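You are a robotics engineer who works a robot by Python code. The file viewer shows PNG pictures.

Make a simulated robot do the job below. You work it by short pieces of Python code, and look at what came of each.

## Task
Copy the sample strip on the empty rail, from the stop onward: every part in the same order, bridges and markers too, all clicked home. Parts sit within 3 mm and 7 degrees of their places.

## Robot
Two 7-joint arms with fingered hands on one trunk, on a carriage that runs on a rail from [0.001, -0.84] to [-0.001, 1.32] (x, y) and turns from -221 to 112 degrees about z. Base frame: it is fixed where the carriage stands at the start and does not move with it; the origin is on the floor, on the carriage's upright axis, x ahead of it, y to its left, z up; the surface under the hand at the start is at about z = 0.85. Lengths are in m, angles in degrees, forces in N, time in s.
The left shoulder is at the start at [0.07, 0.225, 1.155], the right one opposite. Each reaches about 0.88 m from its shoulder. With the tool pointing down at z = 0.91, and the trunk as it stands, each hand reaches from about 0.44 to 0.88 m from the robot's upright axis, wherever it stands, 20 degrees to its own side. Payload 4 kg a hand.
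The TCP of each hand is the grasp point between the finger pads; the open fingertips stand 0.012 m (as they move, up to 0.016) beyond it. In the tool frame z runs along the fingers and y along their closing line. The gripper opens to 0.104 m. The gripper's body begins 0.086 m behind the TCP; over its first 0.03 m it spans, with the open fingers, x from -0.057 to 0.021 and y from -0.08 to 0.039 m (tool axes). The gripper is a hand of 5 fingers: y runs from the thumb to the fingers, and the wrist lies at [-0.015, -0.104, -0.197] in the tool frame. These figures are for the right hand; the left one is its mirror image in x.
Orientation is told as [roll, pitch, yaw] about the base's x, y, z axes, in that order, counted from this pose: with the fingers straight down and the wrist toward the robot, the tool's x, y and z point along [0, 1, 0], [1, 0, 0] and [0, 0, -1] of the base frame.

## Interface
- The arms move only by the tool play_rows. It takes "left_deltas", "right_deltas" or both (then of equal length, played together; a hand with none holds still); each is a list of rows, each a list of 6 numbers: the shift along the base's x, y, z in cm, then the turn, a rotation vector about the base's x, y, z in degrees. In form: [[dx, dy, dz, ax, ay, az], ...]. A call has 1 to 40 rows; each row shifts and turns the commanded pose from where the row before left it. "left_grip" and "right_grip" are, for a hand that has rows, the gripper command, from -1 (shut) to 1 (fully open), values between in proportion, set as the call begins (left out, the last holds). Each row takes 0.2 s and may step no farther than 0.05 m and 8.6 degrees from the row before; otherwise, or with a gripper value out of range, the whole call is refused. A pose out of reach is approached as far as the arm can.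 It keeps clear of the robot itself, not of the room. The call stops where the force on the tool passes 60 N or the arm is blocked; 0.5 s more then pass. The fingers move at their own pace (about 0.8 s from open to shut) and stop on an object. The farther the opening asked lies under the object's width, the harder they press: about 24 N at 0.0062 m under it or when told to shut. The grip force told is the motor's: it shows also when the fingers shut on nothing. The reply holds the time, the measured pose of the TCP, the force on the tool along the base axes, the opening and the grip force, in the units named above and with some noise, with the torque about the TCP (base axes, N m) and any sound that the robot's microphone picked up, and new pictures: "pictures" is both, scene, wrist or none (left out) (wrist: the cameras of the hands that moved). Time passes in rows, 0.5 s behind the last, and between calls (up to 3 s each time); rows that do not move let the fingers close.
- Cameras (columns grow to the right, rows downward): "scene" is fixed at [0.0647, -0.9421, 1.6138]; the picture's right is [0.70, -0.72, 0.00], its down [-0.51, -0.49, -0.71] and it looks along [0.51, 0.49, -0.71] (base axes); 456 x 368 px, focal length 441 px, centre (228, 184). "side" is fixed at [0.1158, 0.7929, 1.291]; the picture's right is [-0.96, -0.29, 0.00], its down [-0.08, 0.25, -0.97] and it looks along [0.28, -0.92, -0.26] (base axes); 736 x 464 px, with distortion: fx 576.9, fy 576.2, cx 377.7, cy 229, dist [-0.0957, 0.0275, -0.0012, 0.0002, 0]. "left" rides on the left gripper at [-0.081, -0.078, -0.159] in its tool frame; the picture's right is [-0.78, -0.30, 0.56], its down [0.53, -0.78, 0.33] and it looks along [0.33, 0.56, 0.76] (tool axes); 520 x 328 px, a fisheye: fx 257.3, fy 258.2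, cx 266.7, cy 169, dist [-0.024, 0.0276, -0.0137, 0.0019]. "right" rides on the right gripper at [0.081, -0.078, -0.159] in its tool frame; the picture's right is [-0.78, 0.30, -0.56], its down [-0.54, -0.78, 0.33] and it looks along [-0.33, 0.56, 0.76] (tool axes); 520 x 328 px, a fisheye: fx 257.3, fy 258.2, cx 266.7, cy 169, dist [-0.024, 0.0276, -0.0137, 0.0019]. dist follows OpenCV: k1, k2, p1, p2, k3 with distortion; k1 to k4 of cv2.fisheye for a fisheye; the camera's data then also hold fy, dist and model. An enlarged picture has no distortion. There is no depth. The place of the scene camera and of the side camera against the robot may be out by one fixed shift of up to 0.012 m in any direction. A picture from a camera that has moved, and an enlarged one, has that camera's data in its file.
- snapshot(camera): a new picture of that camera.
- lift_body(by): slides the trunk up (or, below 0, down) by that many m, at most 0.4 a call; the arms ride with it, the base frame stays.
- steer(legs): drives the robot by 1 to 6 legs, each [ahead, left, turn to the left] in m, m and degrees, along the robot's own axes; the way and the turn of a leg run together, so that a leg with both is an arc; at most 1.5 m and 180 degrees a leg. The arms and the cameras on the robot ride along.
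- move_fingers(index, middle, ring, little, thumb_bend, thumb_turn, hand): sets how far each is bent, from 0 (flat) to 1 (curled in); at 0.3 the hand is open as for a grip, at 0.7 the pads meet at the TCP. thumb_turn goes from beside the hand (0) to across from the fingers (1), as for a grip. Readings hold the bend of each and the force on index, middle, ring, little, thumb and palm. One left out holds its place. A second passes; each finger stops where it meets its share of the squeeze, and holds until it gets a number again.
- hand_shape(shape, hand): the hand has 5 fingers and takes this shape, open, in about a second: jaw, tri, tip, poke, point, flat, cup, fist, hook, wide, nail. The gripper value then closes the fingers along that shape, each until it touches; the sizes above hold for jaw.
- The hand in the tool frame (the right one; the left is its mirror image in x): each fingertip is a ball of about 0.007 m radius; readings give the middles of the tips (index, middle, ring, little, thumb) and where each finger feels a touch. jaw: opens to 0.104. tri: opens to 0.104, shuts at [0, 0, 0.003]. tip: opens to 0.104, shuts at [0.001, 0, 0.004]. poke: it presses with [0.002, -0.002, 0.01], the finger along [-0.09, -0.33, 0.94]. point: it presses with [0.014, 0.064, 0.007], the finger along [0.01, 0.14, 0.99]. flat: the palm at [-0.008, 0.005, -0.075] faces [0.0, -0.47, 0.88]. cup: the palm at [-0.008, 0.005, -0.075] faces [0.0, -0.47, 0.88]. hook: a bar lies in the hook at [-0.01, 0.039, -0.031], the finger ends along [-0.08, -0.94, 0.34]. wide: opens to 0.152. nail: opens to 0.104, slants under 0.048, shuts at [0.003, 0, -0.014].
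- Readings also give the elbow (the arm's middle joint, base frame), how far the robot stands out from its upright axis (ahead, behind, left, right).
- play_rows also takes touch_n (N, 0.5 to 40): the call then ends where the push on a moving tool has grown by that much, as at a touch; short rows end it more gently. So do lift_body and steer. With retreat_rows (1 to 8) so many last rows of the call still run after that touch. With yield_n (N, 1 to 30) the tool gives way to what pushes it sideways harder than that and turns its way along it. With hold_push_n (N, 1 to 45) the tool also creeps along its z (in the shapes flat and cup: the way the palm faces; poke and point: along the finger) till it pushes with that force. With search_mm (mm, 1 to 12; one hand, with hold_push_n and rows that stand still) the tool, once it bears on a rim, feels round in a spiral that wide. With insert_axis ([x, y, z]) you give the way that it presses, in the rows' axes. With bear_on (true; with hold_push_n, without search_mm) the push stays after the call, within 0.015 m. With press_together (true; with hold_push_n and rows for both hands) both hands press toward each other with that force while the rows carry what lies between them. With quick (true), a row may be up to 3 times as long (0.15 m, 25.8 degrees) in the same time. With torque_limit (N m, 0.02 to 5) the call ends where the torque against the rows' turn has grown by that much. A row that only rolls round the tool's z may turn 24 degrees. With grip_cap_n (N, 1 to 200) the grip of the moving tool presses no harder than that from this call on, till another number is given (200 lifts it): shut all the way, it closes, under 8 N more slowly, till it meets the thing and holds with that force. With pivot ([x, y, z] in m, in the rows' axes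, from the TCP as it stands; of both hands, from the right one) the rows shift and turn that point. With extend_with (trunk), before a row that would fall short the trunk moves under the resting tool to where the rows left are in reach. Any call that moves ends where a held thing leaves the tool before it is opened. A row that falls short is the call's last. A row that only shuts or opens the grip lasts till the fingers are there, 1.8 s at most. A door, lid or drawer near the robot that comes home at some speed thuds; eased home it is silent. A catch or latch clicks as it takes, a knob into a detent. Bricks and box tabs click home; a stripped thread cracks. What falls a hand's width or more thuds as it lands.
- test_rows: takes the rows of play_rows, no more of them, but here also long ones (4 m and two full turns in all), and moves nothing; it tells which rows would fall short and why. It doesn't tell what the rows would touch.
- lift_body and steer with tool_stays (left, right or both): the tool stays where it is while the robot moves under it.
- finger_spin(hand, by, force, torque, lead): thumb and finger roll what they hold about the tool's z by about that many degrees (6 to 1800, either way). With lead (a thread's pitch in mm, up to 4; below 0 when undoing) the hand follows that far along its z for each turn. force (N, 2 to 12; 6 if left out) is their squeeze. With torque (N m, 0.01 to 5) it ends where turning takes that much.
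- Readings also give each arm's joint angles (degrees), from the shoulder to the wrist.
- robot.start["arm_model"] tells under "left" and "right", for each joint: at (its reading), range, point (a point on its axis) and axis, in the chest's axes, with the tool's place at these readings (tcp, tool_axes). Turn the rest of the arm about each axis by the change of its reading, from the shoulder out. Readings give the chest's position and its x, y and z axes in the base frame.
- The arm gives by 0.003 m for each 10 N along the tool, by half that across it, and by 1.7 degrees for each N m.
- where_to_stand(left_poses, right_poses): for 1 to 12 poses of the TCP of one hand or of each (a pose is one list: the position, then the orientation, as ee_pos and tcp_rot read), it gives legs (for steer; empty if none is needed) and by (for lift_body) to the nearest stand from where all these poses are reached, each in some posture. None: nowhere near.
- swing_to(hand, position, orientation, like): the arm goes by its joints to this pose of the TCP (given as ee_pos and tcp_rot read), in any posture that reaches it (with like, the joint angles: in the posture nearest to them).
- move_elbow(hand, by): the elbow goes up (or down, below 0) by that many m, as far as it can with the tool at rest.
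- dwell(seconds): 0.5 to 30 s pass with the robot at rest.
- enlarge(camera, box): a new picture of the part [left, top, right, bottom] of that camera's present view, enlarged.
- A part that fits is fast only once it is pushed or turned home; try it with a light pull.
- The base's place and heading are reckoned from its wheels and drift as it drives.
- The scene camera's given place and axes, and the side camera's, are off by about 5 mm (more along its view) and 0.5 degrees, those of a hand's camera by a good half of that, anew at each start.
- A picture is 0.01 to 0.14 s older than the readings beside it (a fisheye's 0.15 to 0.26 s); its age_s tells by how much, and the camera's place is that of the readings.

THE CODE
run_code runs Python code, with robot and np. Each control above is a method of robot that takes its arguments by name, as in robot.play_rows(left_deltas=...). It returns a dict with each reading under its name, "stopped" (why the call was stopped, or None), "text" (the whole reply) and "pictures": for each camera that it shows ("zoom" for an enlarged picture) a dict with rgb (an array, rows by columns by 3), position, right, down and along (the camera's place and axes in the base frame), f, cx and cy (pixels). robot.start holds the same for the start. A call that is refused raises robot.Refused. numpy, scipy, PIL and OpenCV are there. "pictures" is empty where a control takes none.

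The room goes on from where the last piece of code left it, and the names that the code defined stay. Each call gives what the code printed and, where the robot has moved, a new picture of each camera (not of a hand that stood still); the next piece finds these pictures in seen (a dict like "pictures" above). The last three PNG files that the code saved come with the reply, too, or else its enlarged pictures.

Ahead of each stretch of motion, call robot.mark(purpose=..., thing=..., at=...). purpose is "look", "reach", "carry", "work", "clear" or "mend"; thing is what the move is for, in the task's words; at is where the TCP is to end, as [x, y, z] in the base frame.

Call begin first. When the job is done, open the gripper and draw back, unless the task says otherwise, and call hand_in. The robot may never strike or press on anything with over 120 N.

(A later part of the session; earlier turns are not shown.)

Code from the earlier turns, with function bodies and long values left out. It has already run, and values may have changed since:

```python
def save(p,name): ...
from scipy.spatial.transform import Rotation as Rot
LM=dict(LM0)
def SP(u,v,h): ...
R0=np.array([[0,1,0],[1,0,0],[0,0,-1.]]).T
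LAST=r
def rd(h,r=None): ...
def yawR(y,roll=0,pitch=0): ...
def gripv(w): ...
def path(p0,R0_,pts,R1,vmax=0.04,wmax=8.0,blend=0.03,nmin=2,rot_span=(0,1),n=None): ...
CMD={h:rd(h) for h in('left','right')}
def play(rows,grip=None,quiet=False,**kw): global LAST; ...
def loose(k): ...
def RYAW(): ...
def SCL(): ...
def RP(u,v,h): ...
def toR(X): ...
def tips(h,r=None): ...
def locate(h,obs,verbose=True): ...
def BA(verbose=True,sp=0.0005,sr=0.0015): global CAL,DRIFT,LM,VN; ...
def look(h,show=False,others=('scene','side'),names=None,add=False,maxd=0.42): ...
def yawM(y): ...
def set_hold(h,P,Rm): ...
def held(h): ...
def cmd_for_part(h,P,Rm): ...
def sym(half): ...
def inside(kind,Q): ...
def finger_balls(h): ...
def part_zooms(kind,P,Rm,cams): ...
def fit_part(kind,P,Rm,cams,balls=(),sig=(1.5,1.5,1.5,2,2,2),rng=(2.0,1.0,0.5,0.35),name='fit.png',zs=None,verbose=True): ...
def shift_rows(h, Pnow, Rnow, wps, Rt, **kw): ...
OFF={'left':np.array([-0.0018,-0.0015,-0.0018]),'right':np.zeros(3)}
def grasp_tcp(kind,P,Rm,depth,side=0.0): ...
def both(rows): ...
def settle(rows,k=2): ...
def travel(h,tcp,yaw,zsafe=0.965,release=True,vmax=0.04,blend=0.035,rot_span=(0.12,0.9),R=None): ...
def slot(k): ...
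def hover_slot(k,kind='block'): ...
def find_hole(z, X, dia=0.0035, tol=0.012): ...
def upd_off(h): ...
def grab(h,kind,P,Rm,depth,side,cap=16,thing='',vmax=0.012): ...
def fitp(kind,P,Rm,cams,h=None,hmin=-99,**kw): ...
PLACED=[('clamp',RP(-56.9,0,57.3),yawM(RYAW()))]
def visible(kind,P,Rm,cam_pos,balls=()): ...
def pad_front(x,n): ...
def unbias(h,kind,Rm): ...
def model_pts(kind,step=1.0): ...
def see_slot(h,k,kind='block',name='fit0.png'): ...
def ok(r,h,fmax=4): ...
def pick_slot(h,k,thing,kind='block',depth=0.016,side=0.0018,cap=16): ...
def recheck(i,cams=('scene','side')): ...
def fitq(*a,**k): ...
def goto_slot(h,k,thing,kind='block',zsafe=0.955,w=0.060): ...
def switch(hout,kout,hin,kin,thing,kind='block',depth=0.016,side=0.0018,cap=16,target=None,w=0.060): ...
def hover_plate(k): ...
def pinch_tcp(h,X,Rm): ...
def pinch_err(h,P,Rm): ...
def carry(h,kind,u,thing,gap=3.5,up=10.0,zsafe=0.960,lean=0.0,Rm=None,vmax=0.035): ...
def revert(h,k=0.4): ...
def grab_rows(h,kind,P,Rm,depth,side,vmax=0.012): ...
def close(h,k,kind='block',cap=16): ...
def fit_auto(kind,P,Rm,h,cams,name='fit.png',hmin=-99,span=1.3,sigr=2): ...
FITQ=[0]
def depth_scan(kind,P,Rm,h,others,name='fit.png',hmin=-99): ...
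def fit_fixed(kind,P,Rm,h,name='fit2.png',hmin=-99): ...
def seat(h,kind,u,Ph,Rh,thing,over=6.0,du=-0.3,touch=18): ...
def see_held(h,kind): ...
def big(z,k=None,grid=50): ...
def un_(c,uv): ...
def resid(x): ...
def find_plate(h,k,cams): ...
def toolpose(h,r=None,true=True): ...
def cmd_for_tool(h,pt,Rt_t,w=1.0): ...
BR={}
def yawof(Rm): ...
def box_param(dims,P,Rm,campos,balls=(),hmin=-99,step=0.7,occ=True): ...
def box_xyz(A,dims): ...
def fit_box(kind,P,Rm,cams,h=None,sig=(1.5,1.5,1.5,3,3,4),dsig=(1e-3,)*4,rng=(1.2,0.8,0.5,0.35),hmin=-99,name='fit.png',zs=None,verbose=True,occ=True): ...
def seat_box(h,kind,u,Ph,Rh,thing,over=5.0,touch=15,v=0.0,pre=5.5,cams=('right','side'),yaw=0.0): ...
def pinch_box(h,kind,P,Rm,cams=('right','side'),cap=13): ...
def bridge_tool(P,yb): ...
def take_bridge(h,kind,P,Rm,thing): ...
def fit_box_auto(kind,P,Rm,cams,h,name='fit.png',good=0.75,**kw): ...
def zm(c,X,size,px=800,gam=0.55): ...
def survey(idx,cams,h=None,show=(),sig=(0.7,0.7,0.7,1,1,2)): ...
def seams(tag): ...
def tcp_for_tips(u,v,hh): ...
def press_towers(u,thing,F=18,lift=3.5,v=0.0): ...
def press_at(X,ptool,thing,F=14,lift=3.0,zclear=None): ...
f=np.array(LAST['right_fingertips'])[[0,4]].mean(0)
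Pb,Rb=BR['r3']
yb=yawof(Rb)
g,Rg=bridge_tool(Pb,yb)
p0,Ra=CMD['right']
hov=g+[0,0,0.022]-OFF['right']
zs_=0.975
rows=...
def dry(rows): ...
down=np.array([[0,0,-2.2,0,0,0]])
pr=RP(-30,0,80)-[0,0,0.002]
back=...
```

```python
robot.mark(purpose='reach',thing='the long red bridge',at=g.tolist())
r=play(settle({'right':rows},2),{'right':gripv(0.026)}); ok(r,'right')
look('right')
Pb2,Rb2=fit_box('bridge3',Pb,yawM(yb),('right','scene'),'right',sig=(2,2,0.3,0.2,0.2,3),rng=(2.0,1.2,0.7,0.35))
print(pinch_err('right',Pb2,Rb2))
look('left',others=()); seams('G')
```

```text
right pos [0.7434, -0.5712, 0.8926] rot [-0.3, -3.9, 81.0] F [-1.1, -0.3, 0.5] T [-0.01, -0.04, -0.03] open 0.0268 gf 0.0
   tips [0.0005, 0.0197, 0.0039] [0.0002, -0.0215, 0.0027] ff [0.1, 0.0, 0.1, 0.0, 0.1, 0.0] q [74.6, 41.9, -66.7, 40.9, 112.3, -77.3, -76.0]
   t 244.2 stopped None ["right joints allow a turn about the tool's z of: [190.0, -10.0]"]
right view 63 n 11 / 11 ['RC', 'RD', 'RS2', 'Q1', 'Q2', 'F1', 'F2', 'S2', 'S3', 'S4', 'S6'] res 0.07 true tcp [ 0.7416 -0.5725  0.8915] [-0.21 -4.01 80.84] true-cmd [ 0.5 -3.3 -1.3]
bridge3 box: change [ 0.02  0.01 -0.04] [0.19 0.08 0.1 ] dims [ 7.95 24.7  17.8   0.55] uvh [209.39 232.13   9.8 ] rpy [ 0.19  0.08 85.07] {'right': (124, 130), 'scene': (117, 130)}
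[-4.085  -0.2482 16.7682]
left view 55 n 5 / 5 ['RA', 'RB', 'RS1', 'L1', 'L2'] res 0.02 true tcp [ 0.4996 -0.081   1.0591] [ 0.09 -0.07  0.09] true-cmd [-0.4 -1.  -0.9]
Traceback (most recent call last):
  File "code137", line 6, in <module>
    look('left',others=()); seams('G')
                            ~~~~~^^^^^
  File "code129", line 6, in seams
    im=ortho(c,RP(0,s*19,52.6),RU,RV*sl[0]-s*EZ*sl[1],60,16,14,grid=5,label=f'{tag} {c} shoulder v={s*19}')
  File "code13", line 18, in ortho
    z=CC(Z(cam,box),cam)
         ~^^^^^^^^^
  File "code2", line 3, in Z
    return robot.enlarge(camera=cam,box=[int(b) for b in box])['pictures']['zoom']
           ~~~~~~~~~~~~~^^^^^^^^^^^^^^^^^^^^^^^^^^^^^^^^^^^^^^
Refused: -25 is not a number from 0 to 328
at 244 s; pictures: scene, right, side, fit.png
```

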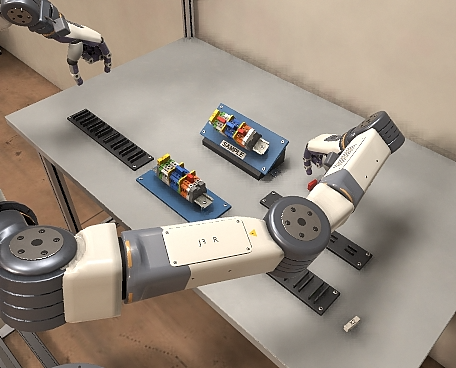

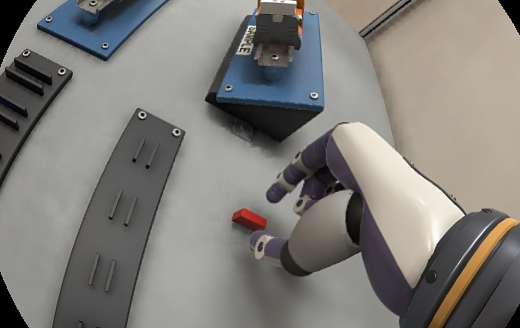

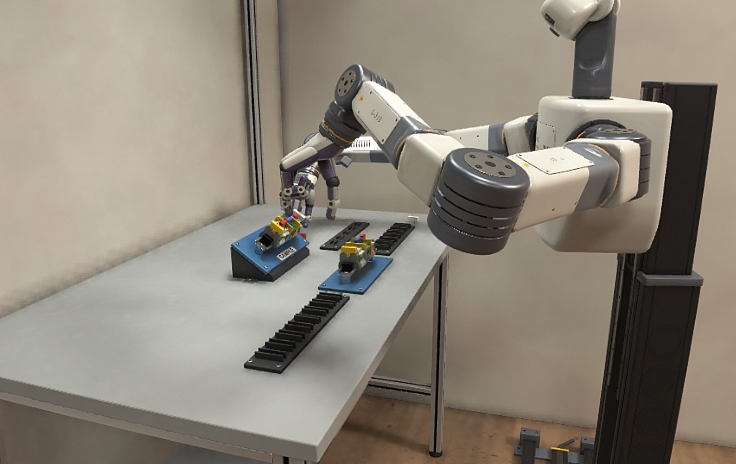

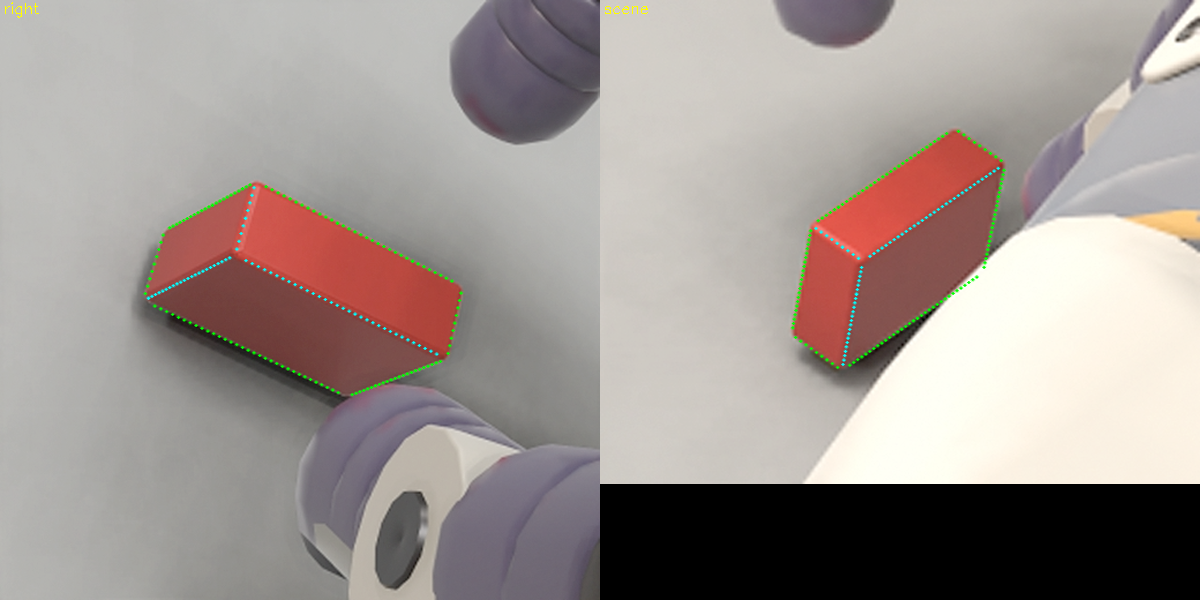

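```python
def bridge_tool(P,yb): return P+[0,0,-0.0012], yawR(yb-4.5,pitch=-4.0)
def take_bridge(h,kind,P,Rm,thing,cams):
    g,Rg=bridge_tool(P,yawof(Rm)); p1,R1=cmd_for_tool(h,g,Rg.as_matrix()@R0); p0=CMD[h][0]
    rows=path(*CMD[h],[[p1[0],p1[1],p0[2]-0.35*(p0[2]-p1[2])],p1],R1,vmax=0.007,blend=0.004,rot_span=(0,0.6))
    robot.mark(purpose='reach',thing=thing,at=g.tolist())
    r=play(settle({h:rows},2),{h:gripv(0.019)},quiet=True); ok(r,h)
    look(h); P3,R3=fit_box(kind,P,Rm,cams,h,sig=(2,2,0.1,0.3,0.3,3),name='fit0.png')
    e=pinch_err(h,P3,R3); print('pinch',e.round(1),((R3.T@(tips(h)-P3).T).T*1000).round(1).tolist())
    assert FITQ[0]>0.55 and abs(e[0])<1.5 and abs(e[1])<2 and -5.0<e[2]<-2.4
    return P3,R3
def pinch_box(h,kind,P,Rm,cams=('right','side'),cap=13):
    r=play({h:np.zeros((1,6))},{h:-1},grip_cap_n=5,quiet=True)
    look(h); P1,R1=fit_box_auto(kind,P,Rm,cams,h,name='fit1.png',good=0.7)
    ff=r[h+'_finger forces']; print('light',ff,r[h+'_opening'])
    assert min(ff[0],ff[4])>3 and FITQ[0]>0.5 and np.linalg.norm(P1-P)<0.004 and Rot.from_matrix(R1@Rm.T).magnitude()<np.radians(10)
    r=play({h:np.zeros((1,6))},{h:-1},grip_cap_n=cap); print(r.get(h+'_touch'))
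    look(h); P2,R2=fit_box_auto(kind,P1,R1,cams,h,good=0.8)
    set_hold(h,P2,R2); print('tips in the part',((R2.T@(tips(h)-P2).T).T*1000).round(1).tolist())
    return P2,R2
Pb3,Rb3=take_bridge('right','bridge3',Pb2,Rb2,'the long red bridge',('right','scene'))
Pb4,Rb4=pinch_box('right','bridge3',Pb3,Rb3,('right','scene'))
```

```text
right view 64 n 10 / 10 ['RC', 'RD', 'Q1', 'Q2', 'F1', 'F2', 'S2', 'S3', 'S4', 'S6'] res 0.03 true tcp [ 0.742  -0.5688  0.8717] [-0.2  -3.96 80.81] true-cmd [ 0.5 -3.8 -0.9]
bridge3 box: change [ 0.04 -0.03 -0.01] [0.02 0.14 0.01] dims [ 7.95 24.7  17.8   0.55] uvh [209.35 232.17   9.79] rpy [ 0.21  0.22 85.08] {'right': (106, 130), 'scene': (108, 119)}
pinch [-0.3 -0.5 -3. ] [[16.0, -0.6, -3.5], [-16.4, 1.5, -5.7]]
right view 65 n 10 / 10 ['RC', 'RD', 'Q1', 'Q2', 'F1', 'F2', 'S2', 'S3', 'S4', 'S6'] res 0.02 true tcp [ 0.7416 -0.569   0.8716] [-0.22 -3.97 80.77] true-cmd [ 0.2 -4.  -1. ]
best 0.89 of 1
bridge3 box: change [ 0.01 -0.   -0.02] [-0.06 -0.05  0.02] dims [ 7.95 24.7  17.8   0.55] uvh [209.31 232.09   9.78] rpy [ 0.28  2.44 84.99] {'right': (71, 77), 'scene': (73, 86)}
light [5.2, 0.0, 0.0, 0.0, 5.1, 0.0] 0.0026
right pos [0.7421, -0.5671, 0.8719] rot [-0.3, -3.9, 80.9] F [0.5, -1.0, -0.5] T [0.01, 0.0, -0.01] open 0.0022 gf 13.0
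   tips [0.0008, 0.0071, 0.0041] [0.0, -0.0096, 0.0032] ff [12.0, 0.0, 0.0, 0.0, 12.0, 0.0] q [72.7, 40.9, -66.2, 39.7, 112.1, -75.9, -77.4]
   t 247.8 stopped None ["right joints allow a turn about the tool's z of: [190.0, -10.0]"]
[[0.0006, 0.0031, 0.0048], None, None, None, [0.0004, -0.0049, 0.0029]]
right view 66 n 10 / 10 ['RC', 'RD', 'Q1', 'Q2', 'F1', 'F2', 'S2', 'S3', 'S4', 'S6'] res 0.02 true tcp [ 0.7416 -0.5689  0.8716] [-0.22 -3.96 80.78] true-cmd [ 0.1 -3.9 -0.9]
best 0.95 of 1
bridge3 box: change [ 0.01 -0.01 -0.02] [-0.02 -0.    0.  ] dims [ 7.95 24.7  17.8   0.55] uvh [209.92 232.07   9.83] rpy [ 0.5   2.21 85.85] {'right': (65, 68), 'scene': (75, 78)}
tips in the part [[7.5, 0.4, -4.2], [-9.2, 1.1, -5.1]]
at 248 s; pictures: scene, right, side, fit0.png, fit1.png, fit.png
```

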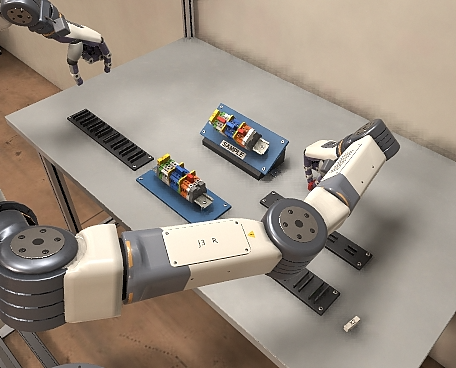

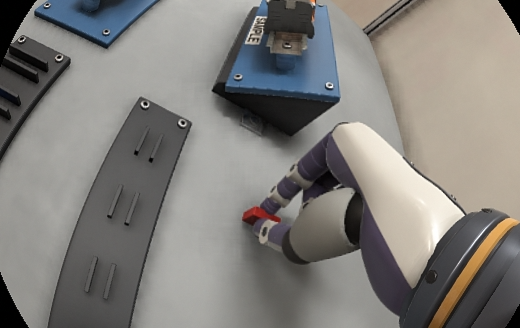

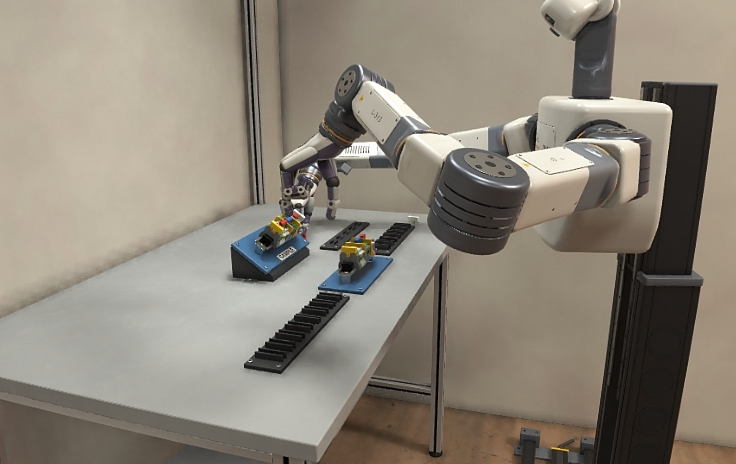

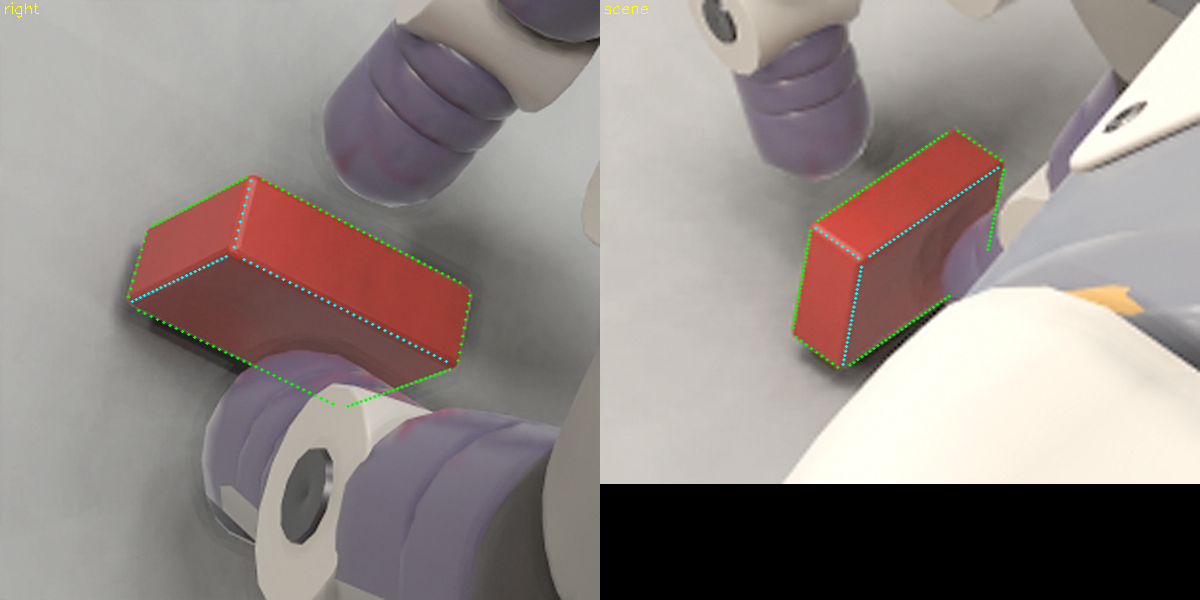

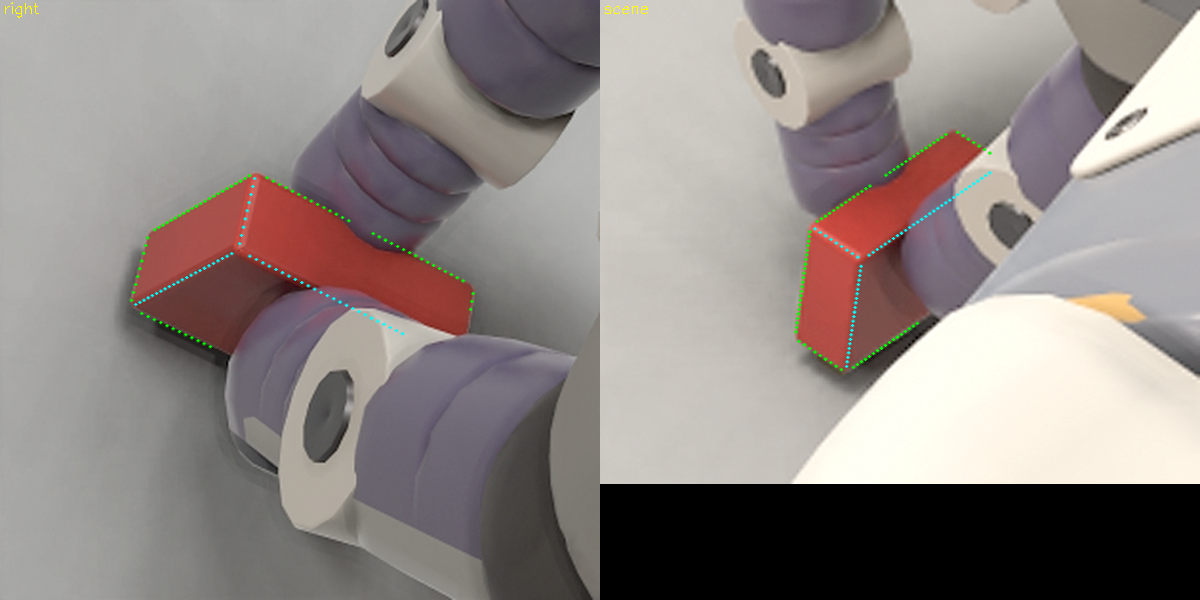

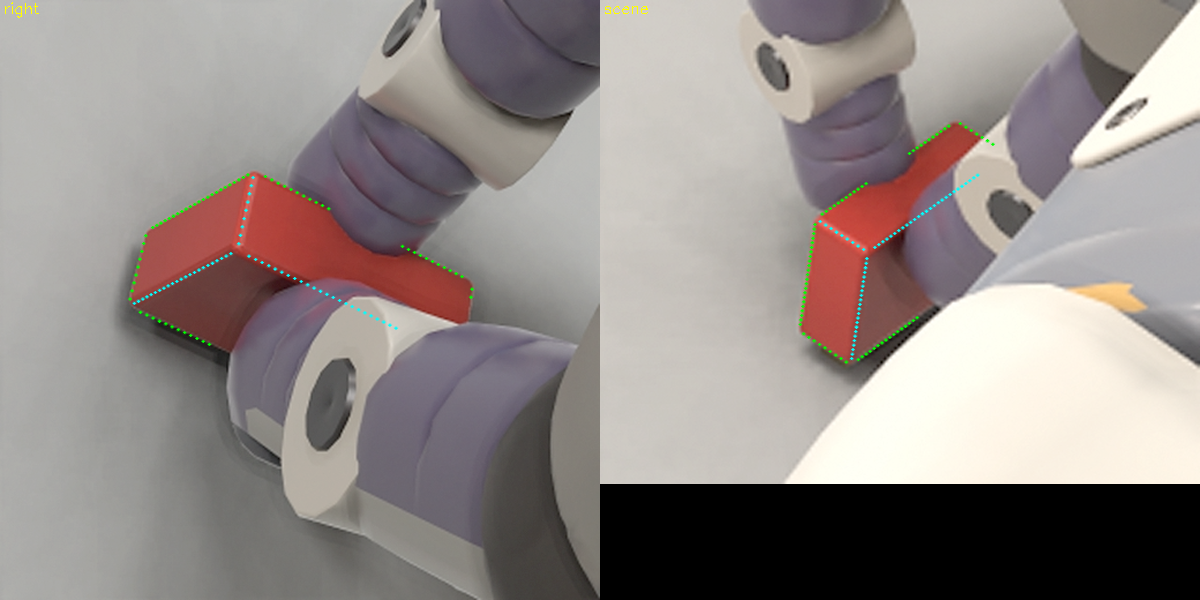

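```python
h='right'; ur=-29.9
p1,R1=cmd_for_part(h,RP(ur-3.0,0,72.9+11),yawM(RYAW()))
p1=p1+(toolpose(h)[0]-CMD[h][0])-np.array([0.0003,-0.0005,-0.0003])
p0=CMD[h][0]; zs_=0.972
rows=path(*CMD[h],[[p0[0],p0[1],zs_-0.025],[0.62,-0.55,zs_],[p1[0],p1[1],zs_],p1],R1,vmax=0.04,blend=0.03,rot_span=(0.1,0.88))
print(len(rows)); assert dry(rows)
robot.mark(purpose='carry',thing='the long red bridge',at=(p1-[0,0.003,0.011]).tolist())
r=play(settle({h:rows})); ok(r,h)
look(h); look('left',others=()); P,Rm=held(h); print('expected',toR(P).round(2))
Ph,Rh=fit_box_auto('bridge3',P,Rm,('right','side','left'),'right',good=0.7)
```

```text
18
every row is in reach
right fingertips at the last pose, as now bent (base frame): [[0.518, -0.329, 0.942], [0.501, -0.336, 1.003], [0.495, -0.352, 1.008], [0.494, -0.363, 1.013], [0.501, -0.328, 0.941]]
right pos [0.5104, -0.3296, 0.9461] rot [-0.2, -6.1, -5.0] F [0.7, 0.2, 0.4] T [0.01, -0.01, -0.01] open 0.0019 gf 13.7
   tips [0.0008, 0.0071, 0.0041] [0.0, -0.0096, 0.0032] ff [12.4, 0.0, 0.0, 0.0, 12.4, 0.1] q [88.4, 28.4, -91.4, 121.1, 46.6, -103.4, 106.2]
   t 251.9 stopped None ["right joints allow a turn about the tool's z of: [70.0, -260.0]"]
right view 67 n 10 / 10 ['RA', 'RB', 'RD', 'RS1', 'Q1', 'Q2', 'L1', 'L2', 'S1', 'S2'] res 0.03 true tcp [ 0.5098 -0.3297  0.9452] [-0.05 -6.16 -5.16] true-cmd [-0.3 -2.5 -0.4]
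left view 56 n 5 / 5 ['RA', 'RB', 'RS1', 'L1', 'L2'] res 0.03 true tcp [ 0.4996 -0.0811  1.0595] [ 0.08 -0.07  0.07] true-cmd [-0.4 -1.1 -0.5]
expected [-30.93  -0.6   83.83]
best 0.65 of 40
bridge3 box: change [ 0.05 -0.04 -0.02] [0.16 0.12 0.1 ] dims [ 7.95 24.7  17.8   0.55] uvh [-30.41   0.16  82.93] rpy [0.79 0.72 0.92] {'right': (49, 66), 'side': (50, 71), 'left': (34, 89)}
at 252 s; pictures: scene, right, side, fit.png
```

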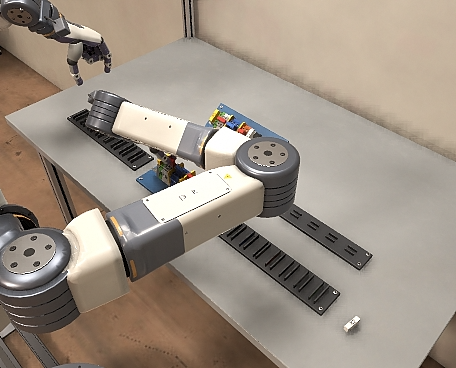

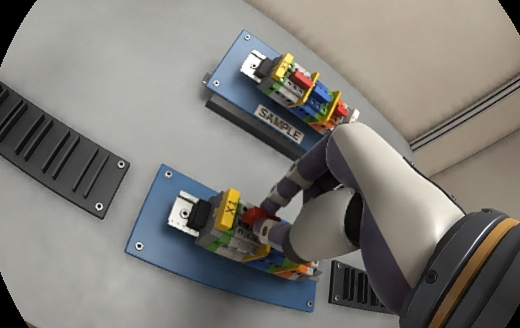

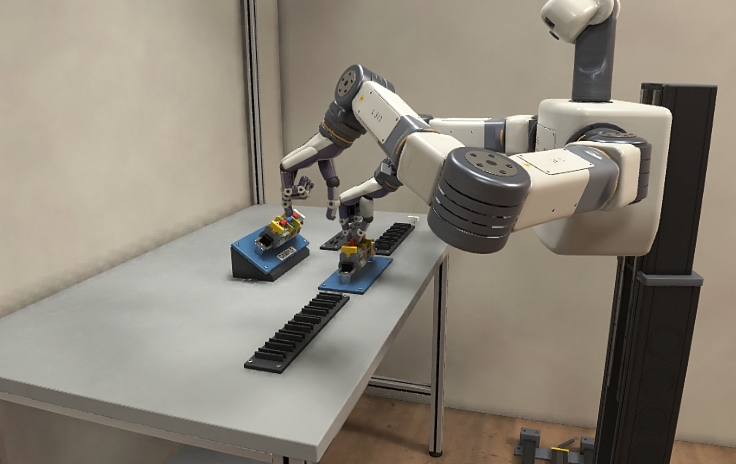

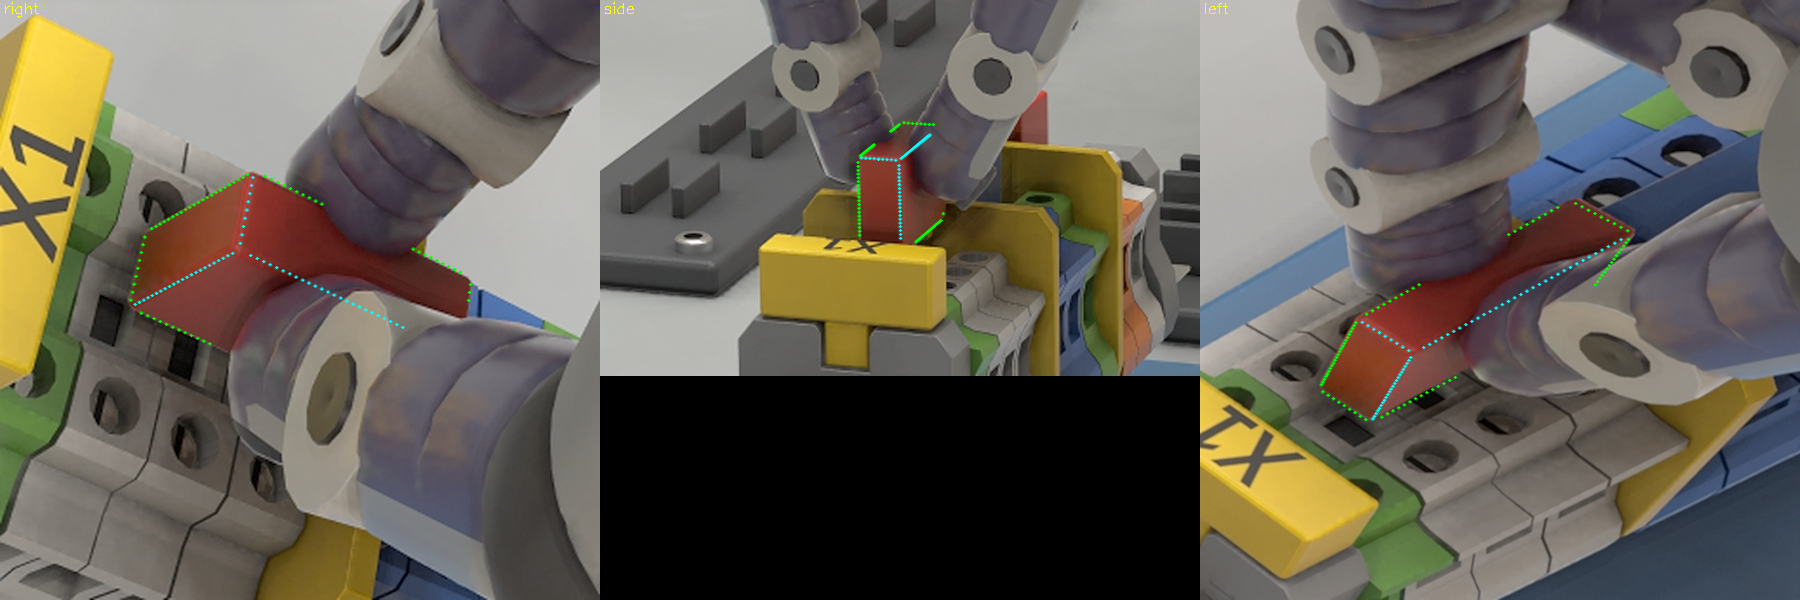

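```python
res_={}
for cams in (('right','side'),('right','left'),('left','side')):
    res_[cams]=fit_box_auto('bridge3',P,Rm,cams,'right',good=0.8,name='fit.png' if cams==('right','side') else None)
sv=survey([3,4,5],('right','left'),'right')
```

```text
best 0.8 of 8
bridge3 box: change [ 0. -0.  0.] [ 0.    0.03 -0.01] dims [ 7.95 24.7  17.8   0.55] uvh [-30.87  -0.36  83.45] rpy [0.31 0.7  0.5 ] {'right': (51, 67), 'side': (62, 76)}
best 0.74 of 40
bridge3 box: change [ 0.06 -0.05 -0.09] [0.11 0.05 0.1 ] dims [ 7.95 24.7  17.8   0.55] uvh [-30.09   0.57  82.01] rpy [-0.6   0.52  0.34] {'right': (50, 65), 'left': (58, 89)}
best 0.74 of 40
bridge3 box: change [ 0.01 -0.02 -0.01] [ 0.08 -0.04  0.03] dims [ 7.95 24.7  17.8   0.55] uvh [-29.73   0.34  82.71] rpy [1.67 0.13 1.05] {'left': (60, 89), 'side': (56, 71)}
3 block was [-38.8  -0.   58.9] 0.0 now  uvh [-38.57   0.18  58.66] rpy [ 1.14  0.75 -0.28] {'right': (228, 281), 'left': (253, 271)} 0.87
4 block was [-30.    0.   58.9] 0.0 now  uvh [-29.87   0.11  59.01] rpy [ 0.12  0.44 -0.82] {'right': (158, 246), 'left': (177, 231)} 0.7
5 block was [-21.15  -0.    58.9 ] 0.0 now  uvh [-21.09   0.06  59.05] rpy [ 0.31  0.64 -0.82] {'right': (106, 132), 'left': (82, 106)} 0.79
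at 252 s; pictures: fit.png
```

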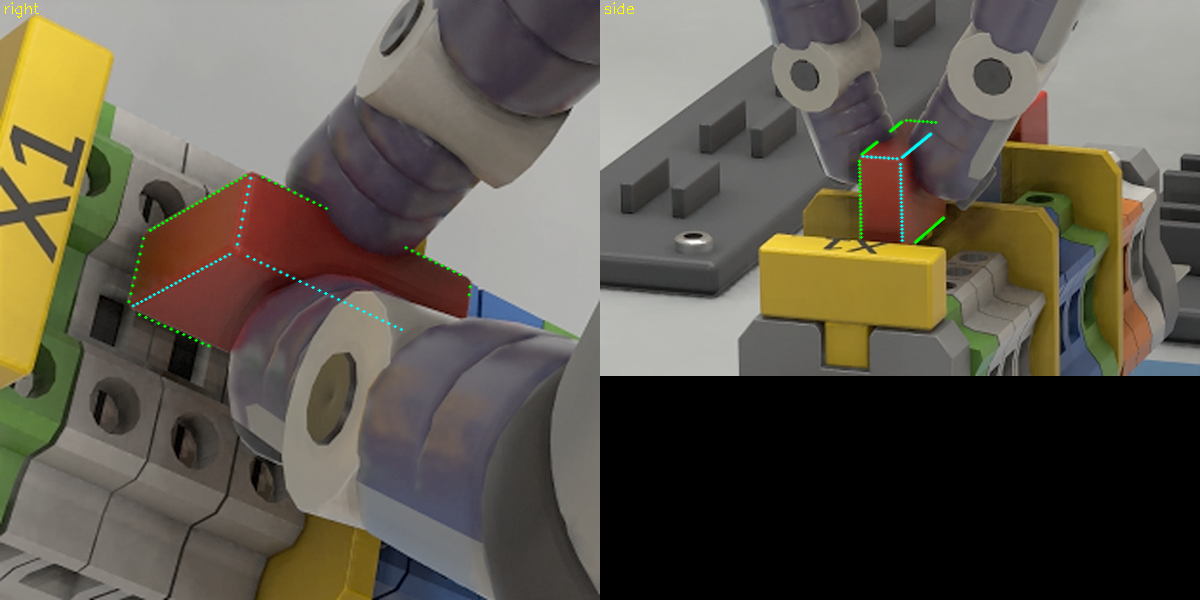

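```python
Ph,Rh=res_[('right','side')]
snap,out=seat_box('right','bridge3',-29.9,Ph,Rh,'the long red bridge',pre=7.0,over=5.0,v=0.0)
```

```text
right pos [0.5107, -0.3307, 0.9349] rot [-0.7, -7.2, -5.3] F [-0.9, -1.1, 7.5] T [-0.01, 0.01, 0.01] open 0.0021 gf 12.9
   tips [0.0008, 0.0071, 0.0041] [0.0, -0.0096, 0.0032] ff [14.1, 0.0, 0.0, 0.1, 14.4, 0.0] q [87.2, 27.9, -92.7, 120.9, 44.3, -103.7, 107.0]
   t 253.7 stopped None ["right joints allow a turn about the tool's z of: [70.0, -260.0]", 'heard: snap']
[[0.0004, 0.0028, 0.0039], None, None, None, [0.0003, -0.0052, 0.0042]]
right view 68 n 10 / 10 ['RA', 'RB', 'RD', 'RS1', 'Q1', 'Q2', 'L1', 'L2', 'S1', 'S2'] res 0.16 true tcp [ 0.5101 -0.3308  0.9335] [-0.56 -7.09 -5.54] true-cmd [-0.4 -2.6  3.4]
bridge3 box: change [0.02 0.35 0.05] [-0.46  1.04 -1.25] dims [ 7.95 24.7  17.8   0.55] uvh [-30.25   0.02  72.95] rpy [-0.47  1.04 -1.26] {'right': (58, 67), 'side': (27, 39)}
SNAP True
at 254 s; pictures: scene, right, side, fit_seat.png
```

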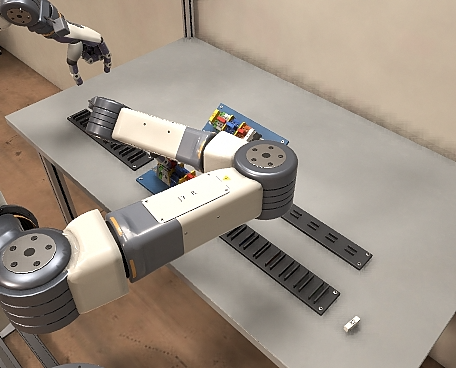

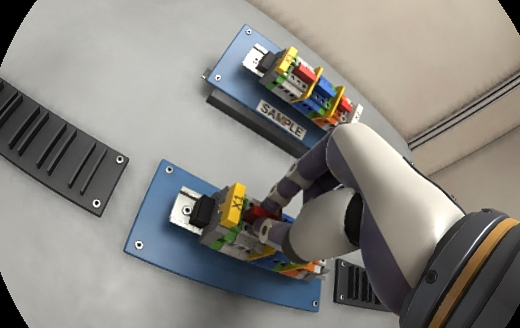

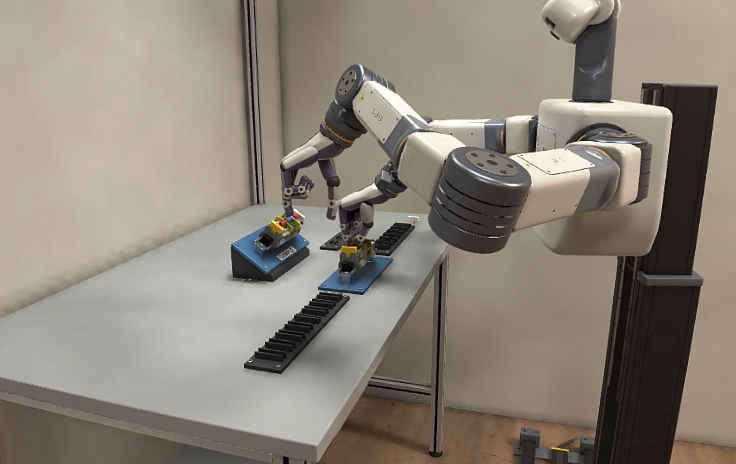

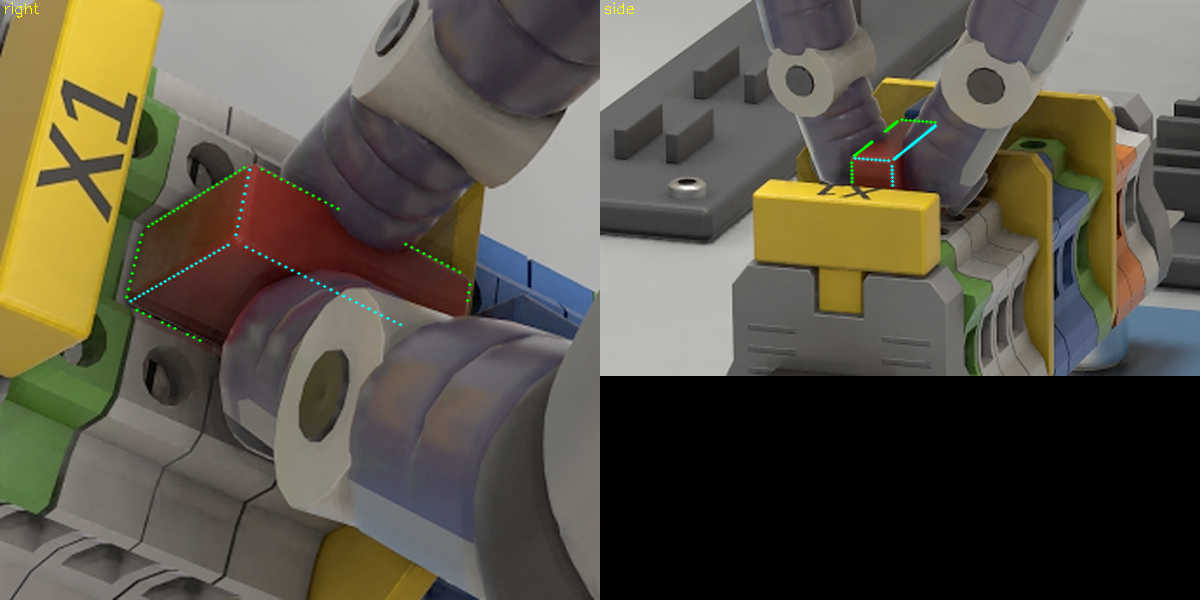

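```python
Px,yx=loose('X2')
Px,Rx=fit_box('marker',Px,yawM(yx),('scene','side'),None,sig=(3,3,1,0.2,0.2,4),rng=(2.5,1.5,1.0,0.6,0.35),name='fit0.png'); yx=yawof(Rx); print(Px,yx)
assert FITQ[0]>0.6
OFF['right']=np.array([0.0003,-0.0025,-0.0003])
def marker_tool(P,y): return P+yawM(y)@[0.0,0,-0.0018], yawR(y,pitch=-2.5)
g,Rg=marker_tool(Px,yx)
rows=travel('right',g+[0,0,0.024],None,zsafe=0.965,vmax=0.048,blend=0.03,rot_span=(0.15,0.85),R=Rg)
print(len(rows)); assert dry(np.r_[rows,[[0,0,-2.4,0,0,0]]])
robot.mark(purpose='reach',thing='the white marker X2',at=g.tolist())
r=play(settle({'right':rows},2),{'right':gripv(0.046)}); ok(r,'right')
look('right')
Px2,Rx2=fit_box('marker',Px,Rx,('right','side'),'right',sig=(2,2,0.5,0.3,0.3,3),rng=(2.0,1.2,0.7,0.35))
print(pinch_err('right',Px2,Rx2))
```

```text
marker box: change [ 0.76  0.08 -1.33] [-0.15 -0.02 -0.48] dims [32.15  9.05 12.6   0.7 ] uvh [477.35 -12.8    9.89] rpy [-0.15 -0.02 -8.7 ] {'scene': (135, 138), 'side': (88, 138)}
[ 0.4992 -0.8355  0.8726] -8.531416459583445
17
every row is in reach
right fingertips at the last pose, as now bent (base frame): [[0.506, -0.835, 0.867], [0.493, -0.842, 0.93], [0.488, -0.858, 0.936], [0.485, -0.87, 0.942], [0.489, -0.833, 0.867]]
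right pos [0.4975, -0.8344, 0.8936] rot [-0.3, -2.8, -8.1] F [1.0, -0.2, 0.4] T [0.01, -0.02, 0.01] open 0.0473 gf 0.1
   tips [0.0001, 0.0291, 0.004] [0.0008, -0.0305, 0.0028] ff [0.1, 0.0, 0.1, 0.0, 0.0, 0.0] q [85.4, 113.0, -97.2, 118.4, 61.8, -45.2, 38.8]
   t 257.6 stopped None ["right joints allow a turn about the tool's z of: [140.0, -200.0]"]
right view 69 n 4 / 4 ['Q3', 'Q4', 'F3', 'F4'] res 0.01 true tcp [ 0.4993 -0.8349  0.8943] [-0.37 -2.77 -8.32] true-cmd [ 0.4 -1.9 -0.8]
marker box: change [-0.03  0.07  0.23] [ 0.02  0.12 -0.09] dims [32.15  9.05 12.6   0.7 ] uvh [477.28 -12.82  10.13] rpy [-0.13  0.09 -8.79] {'right': (128, 136), 'side': (79, 136)}
[ 0.1454  0.0979 19.3052]
at 258 s; pictures: scene, right, side, fit0.png, fit.png
```

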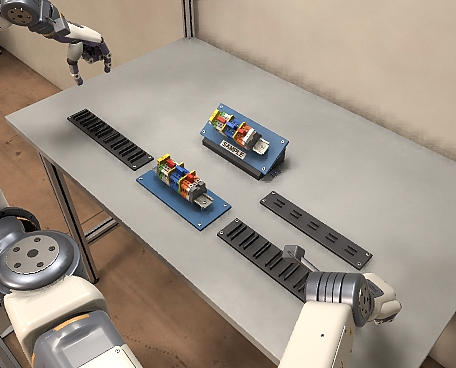

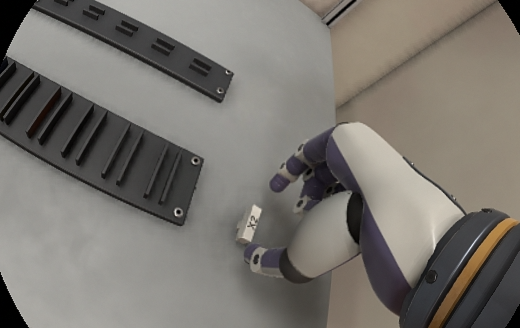

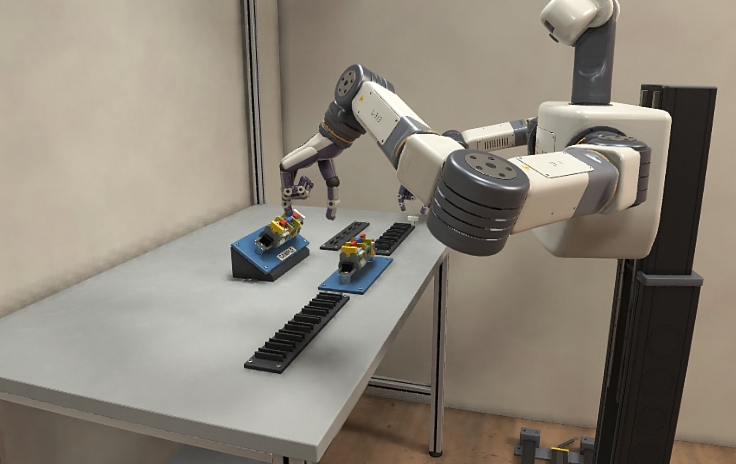

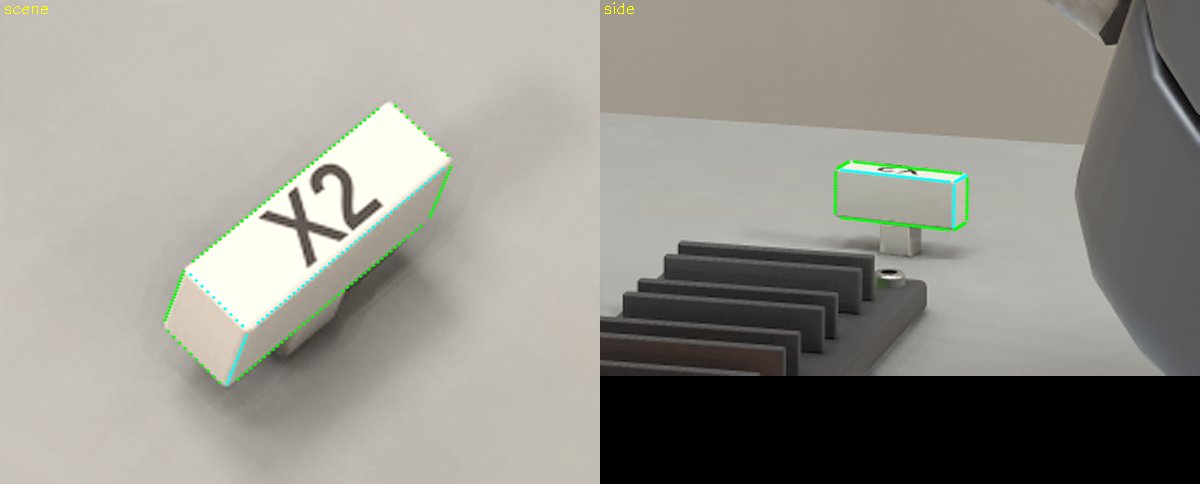

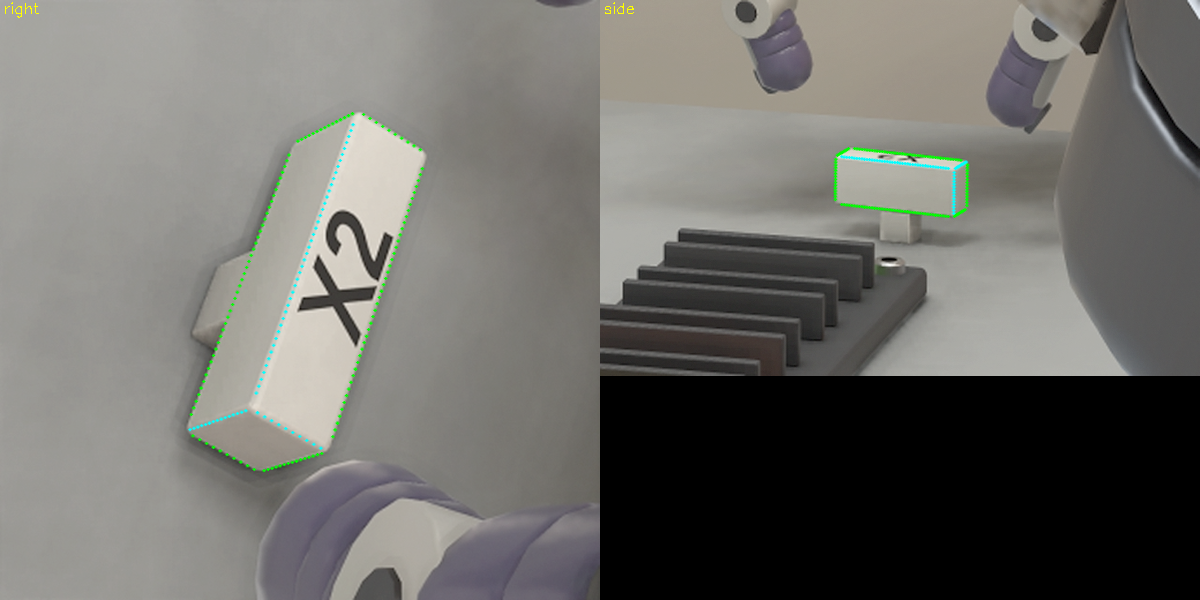

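```python
h='right'
g,Rg=marker_tool(Px2,yawof(Rx2)); g=g+Rx2@[0,0.0003,0]
p1,R1=cmd_for_tool(h,g,Rg.as_matrix()@R0); p0=CMD[h][0]
rows=path(*CMD[h],[[p1[0],p1[1],p0[2]-0.4*(p0[2]-p1[2])],p1],R1,vmax=0.008,blend=0.005,rot_span=(0,0.6))
robot.mark(purpose='reach',thing='the white marker X2',at=g.tolist())
r=play(settle({h:rows},2),{h:gripv(0.040)},quiet=True); ok(r,h)
look(h); Px3,Rx3=fit_box('marker',Px2,Rx2,(h,'side'),h,sig=(2,2,0.3,0.3,0.3,3),name='fit0.png')
e=pinch_err(h,Px3,Rx3); print('pinch',e.round(1),((Rx3.T@(tips(h)-Px3).T).T*1000).round(1).tolist())
assert FITQ[0]>0.55 and abs(e[0])<1.8 and abs(e[1])<1.2 and -5.8<e[2]<-2.8
Px4,Rx4=pinch_box(h,'marker',Px3,Rx3)
```

```text
right view 70 n 4 / 4 ['Q3', 'Q4', 'F3', 'F4'] res 0.01 true tcp [ 0.4998 -0.8351  0.8712] [-0.17 -2.39 -8.85] true-cmd [ 1.  -1.9 -0.6]
marker box: change [ 0.01 -0.03  0.06] [ 0.11  0.07 -0.05] dims [32.15  9.05 12.6   0.7 ] uvh [477.31 -12.81  10.19] rpy [-0.02  0.16 -8.85] {'right': (122, 136), 'side': (97, 136)}
pinch [ 0.6  0.  -3.8] [[28.0, 0.6, -4.2], [-26.9, 0.3, -6.0]]
right view 71 n 4 / 4 ['Q3', 'Q4', 'F3', 'F4'] res 0.01 true tcp [ 0.4997 -0.8348  0.8711] [-0.15 -2.41 -8.82] true-cmd [ 0.8 -1.5 -0.7]
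best 0.72 of 2
marker box: change [-0.02  0.    0.02] [ 0.02 -0.01  0.  ] dims [32.15  9.05 12.6   0.7 ] uvh [477.45 -12.21  11.21] rpy [ 0.53  2.51 -9.13] {'right': (94, 123), 'side': (88, 127)}
light [4.9, 0.0, 0.0, 0.0, 4.8, 0.0] 0.0299
right pos [0.4992, -0.8343, 0.8706] rot [0.0, -2.3, -8.7] F [1.0, -0.1, 0.5] T [-0.04, 0.0, 0.01] open 0.0273 gf 12.6
   tips [-0.0006, 0.02, 0.0038] [0.0004, -0.0219, 0.0028] ff [11.6, 0.0, 0.0, 0.0, 11.6, 0.1] q [84.4, 111.8, -100.6, 117.3, 58.3, -42.1, 42.2]
   t 260.8 stopped None ["right joints allow a turn about the tool's z of: [140.0, -190.0]"]
[[0.0007, 0.0169, 0.0037], None, None, None, [0.0005, -0.017, 0.0031]]
right view 72 n 4 / 4 ['Q3', 'Q4', 'F3', 'F4'] res 0.01 true tcp [ 0.4996 -0.8348  0.8711] [-0.15 -2.41 -8.83] true-cmd [ 0.8 -1.5 -0.7]
best 0.72 of 40
marker box: change [-0.02  0.02  0.01] [-0.13 -0.06  0.06] dims [32.15  9.05 12.6   0.7 ] uvh [477.28 -11.84  11.13] rpy [ 1.38  1.78 -6.73] {'right': (89, 114), 'side': (77, 117)}
tips in the part [[19.6, -0.9, -5.1], [-22.1, 1.7, -7.2]]
at 261 s; pictures: scene, right, side, fit0.png, fit1.png, fit.png
```

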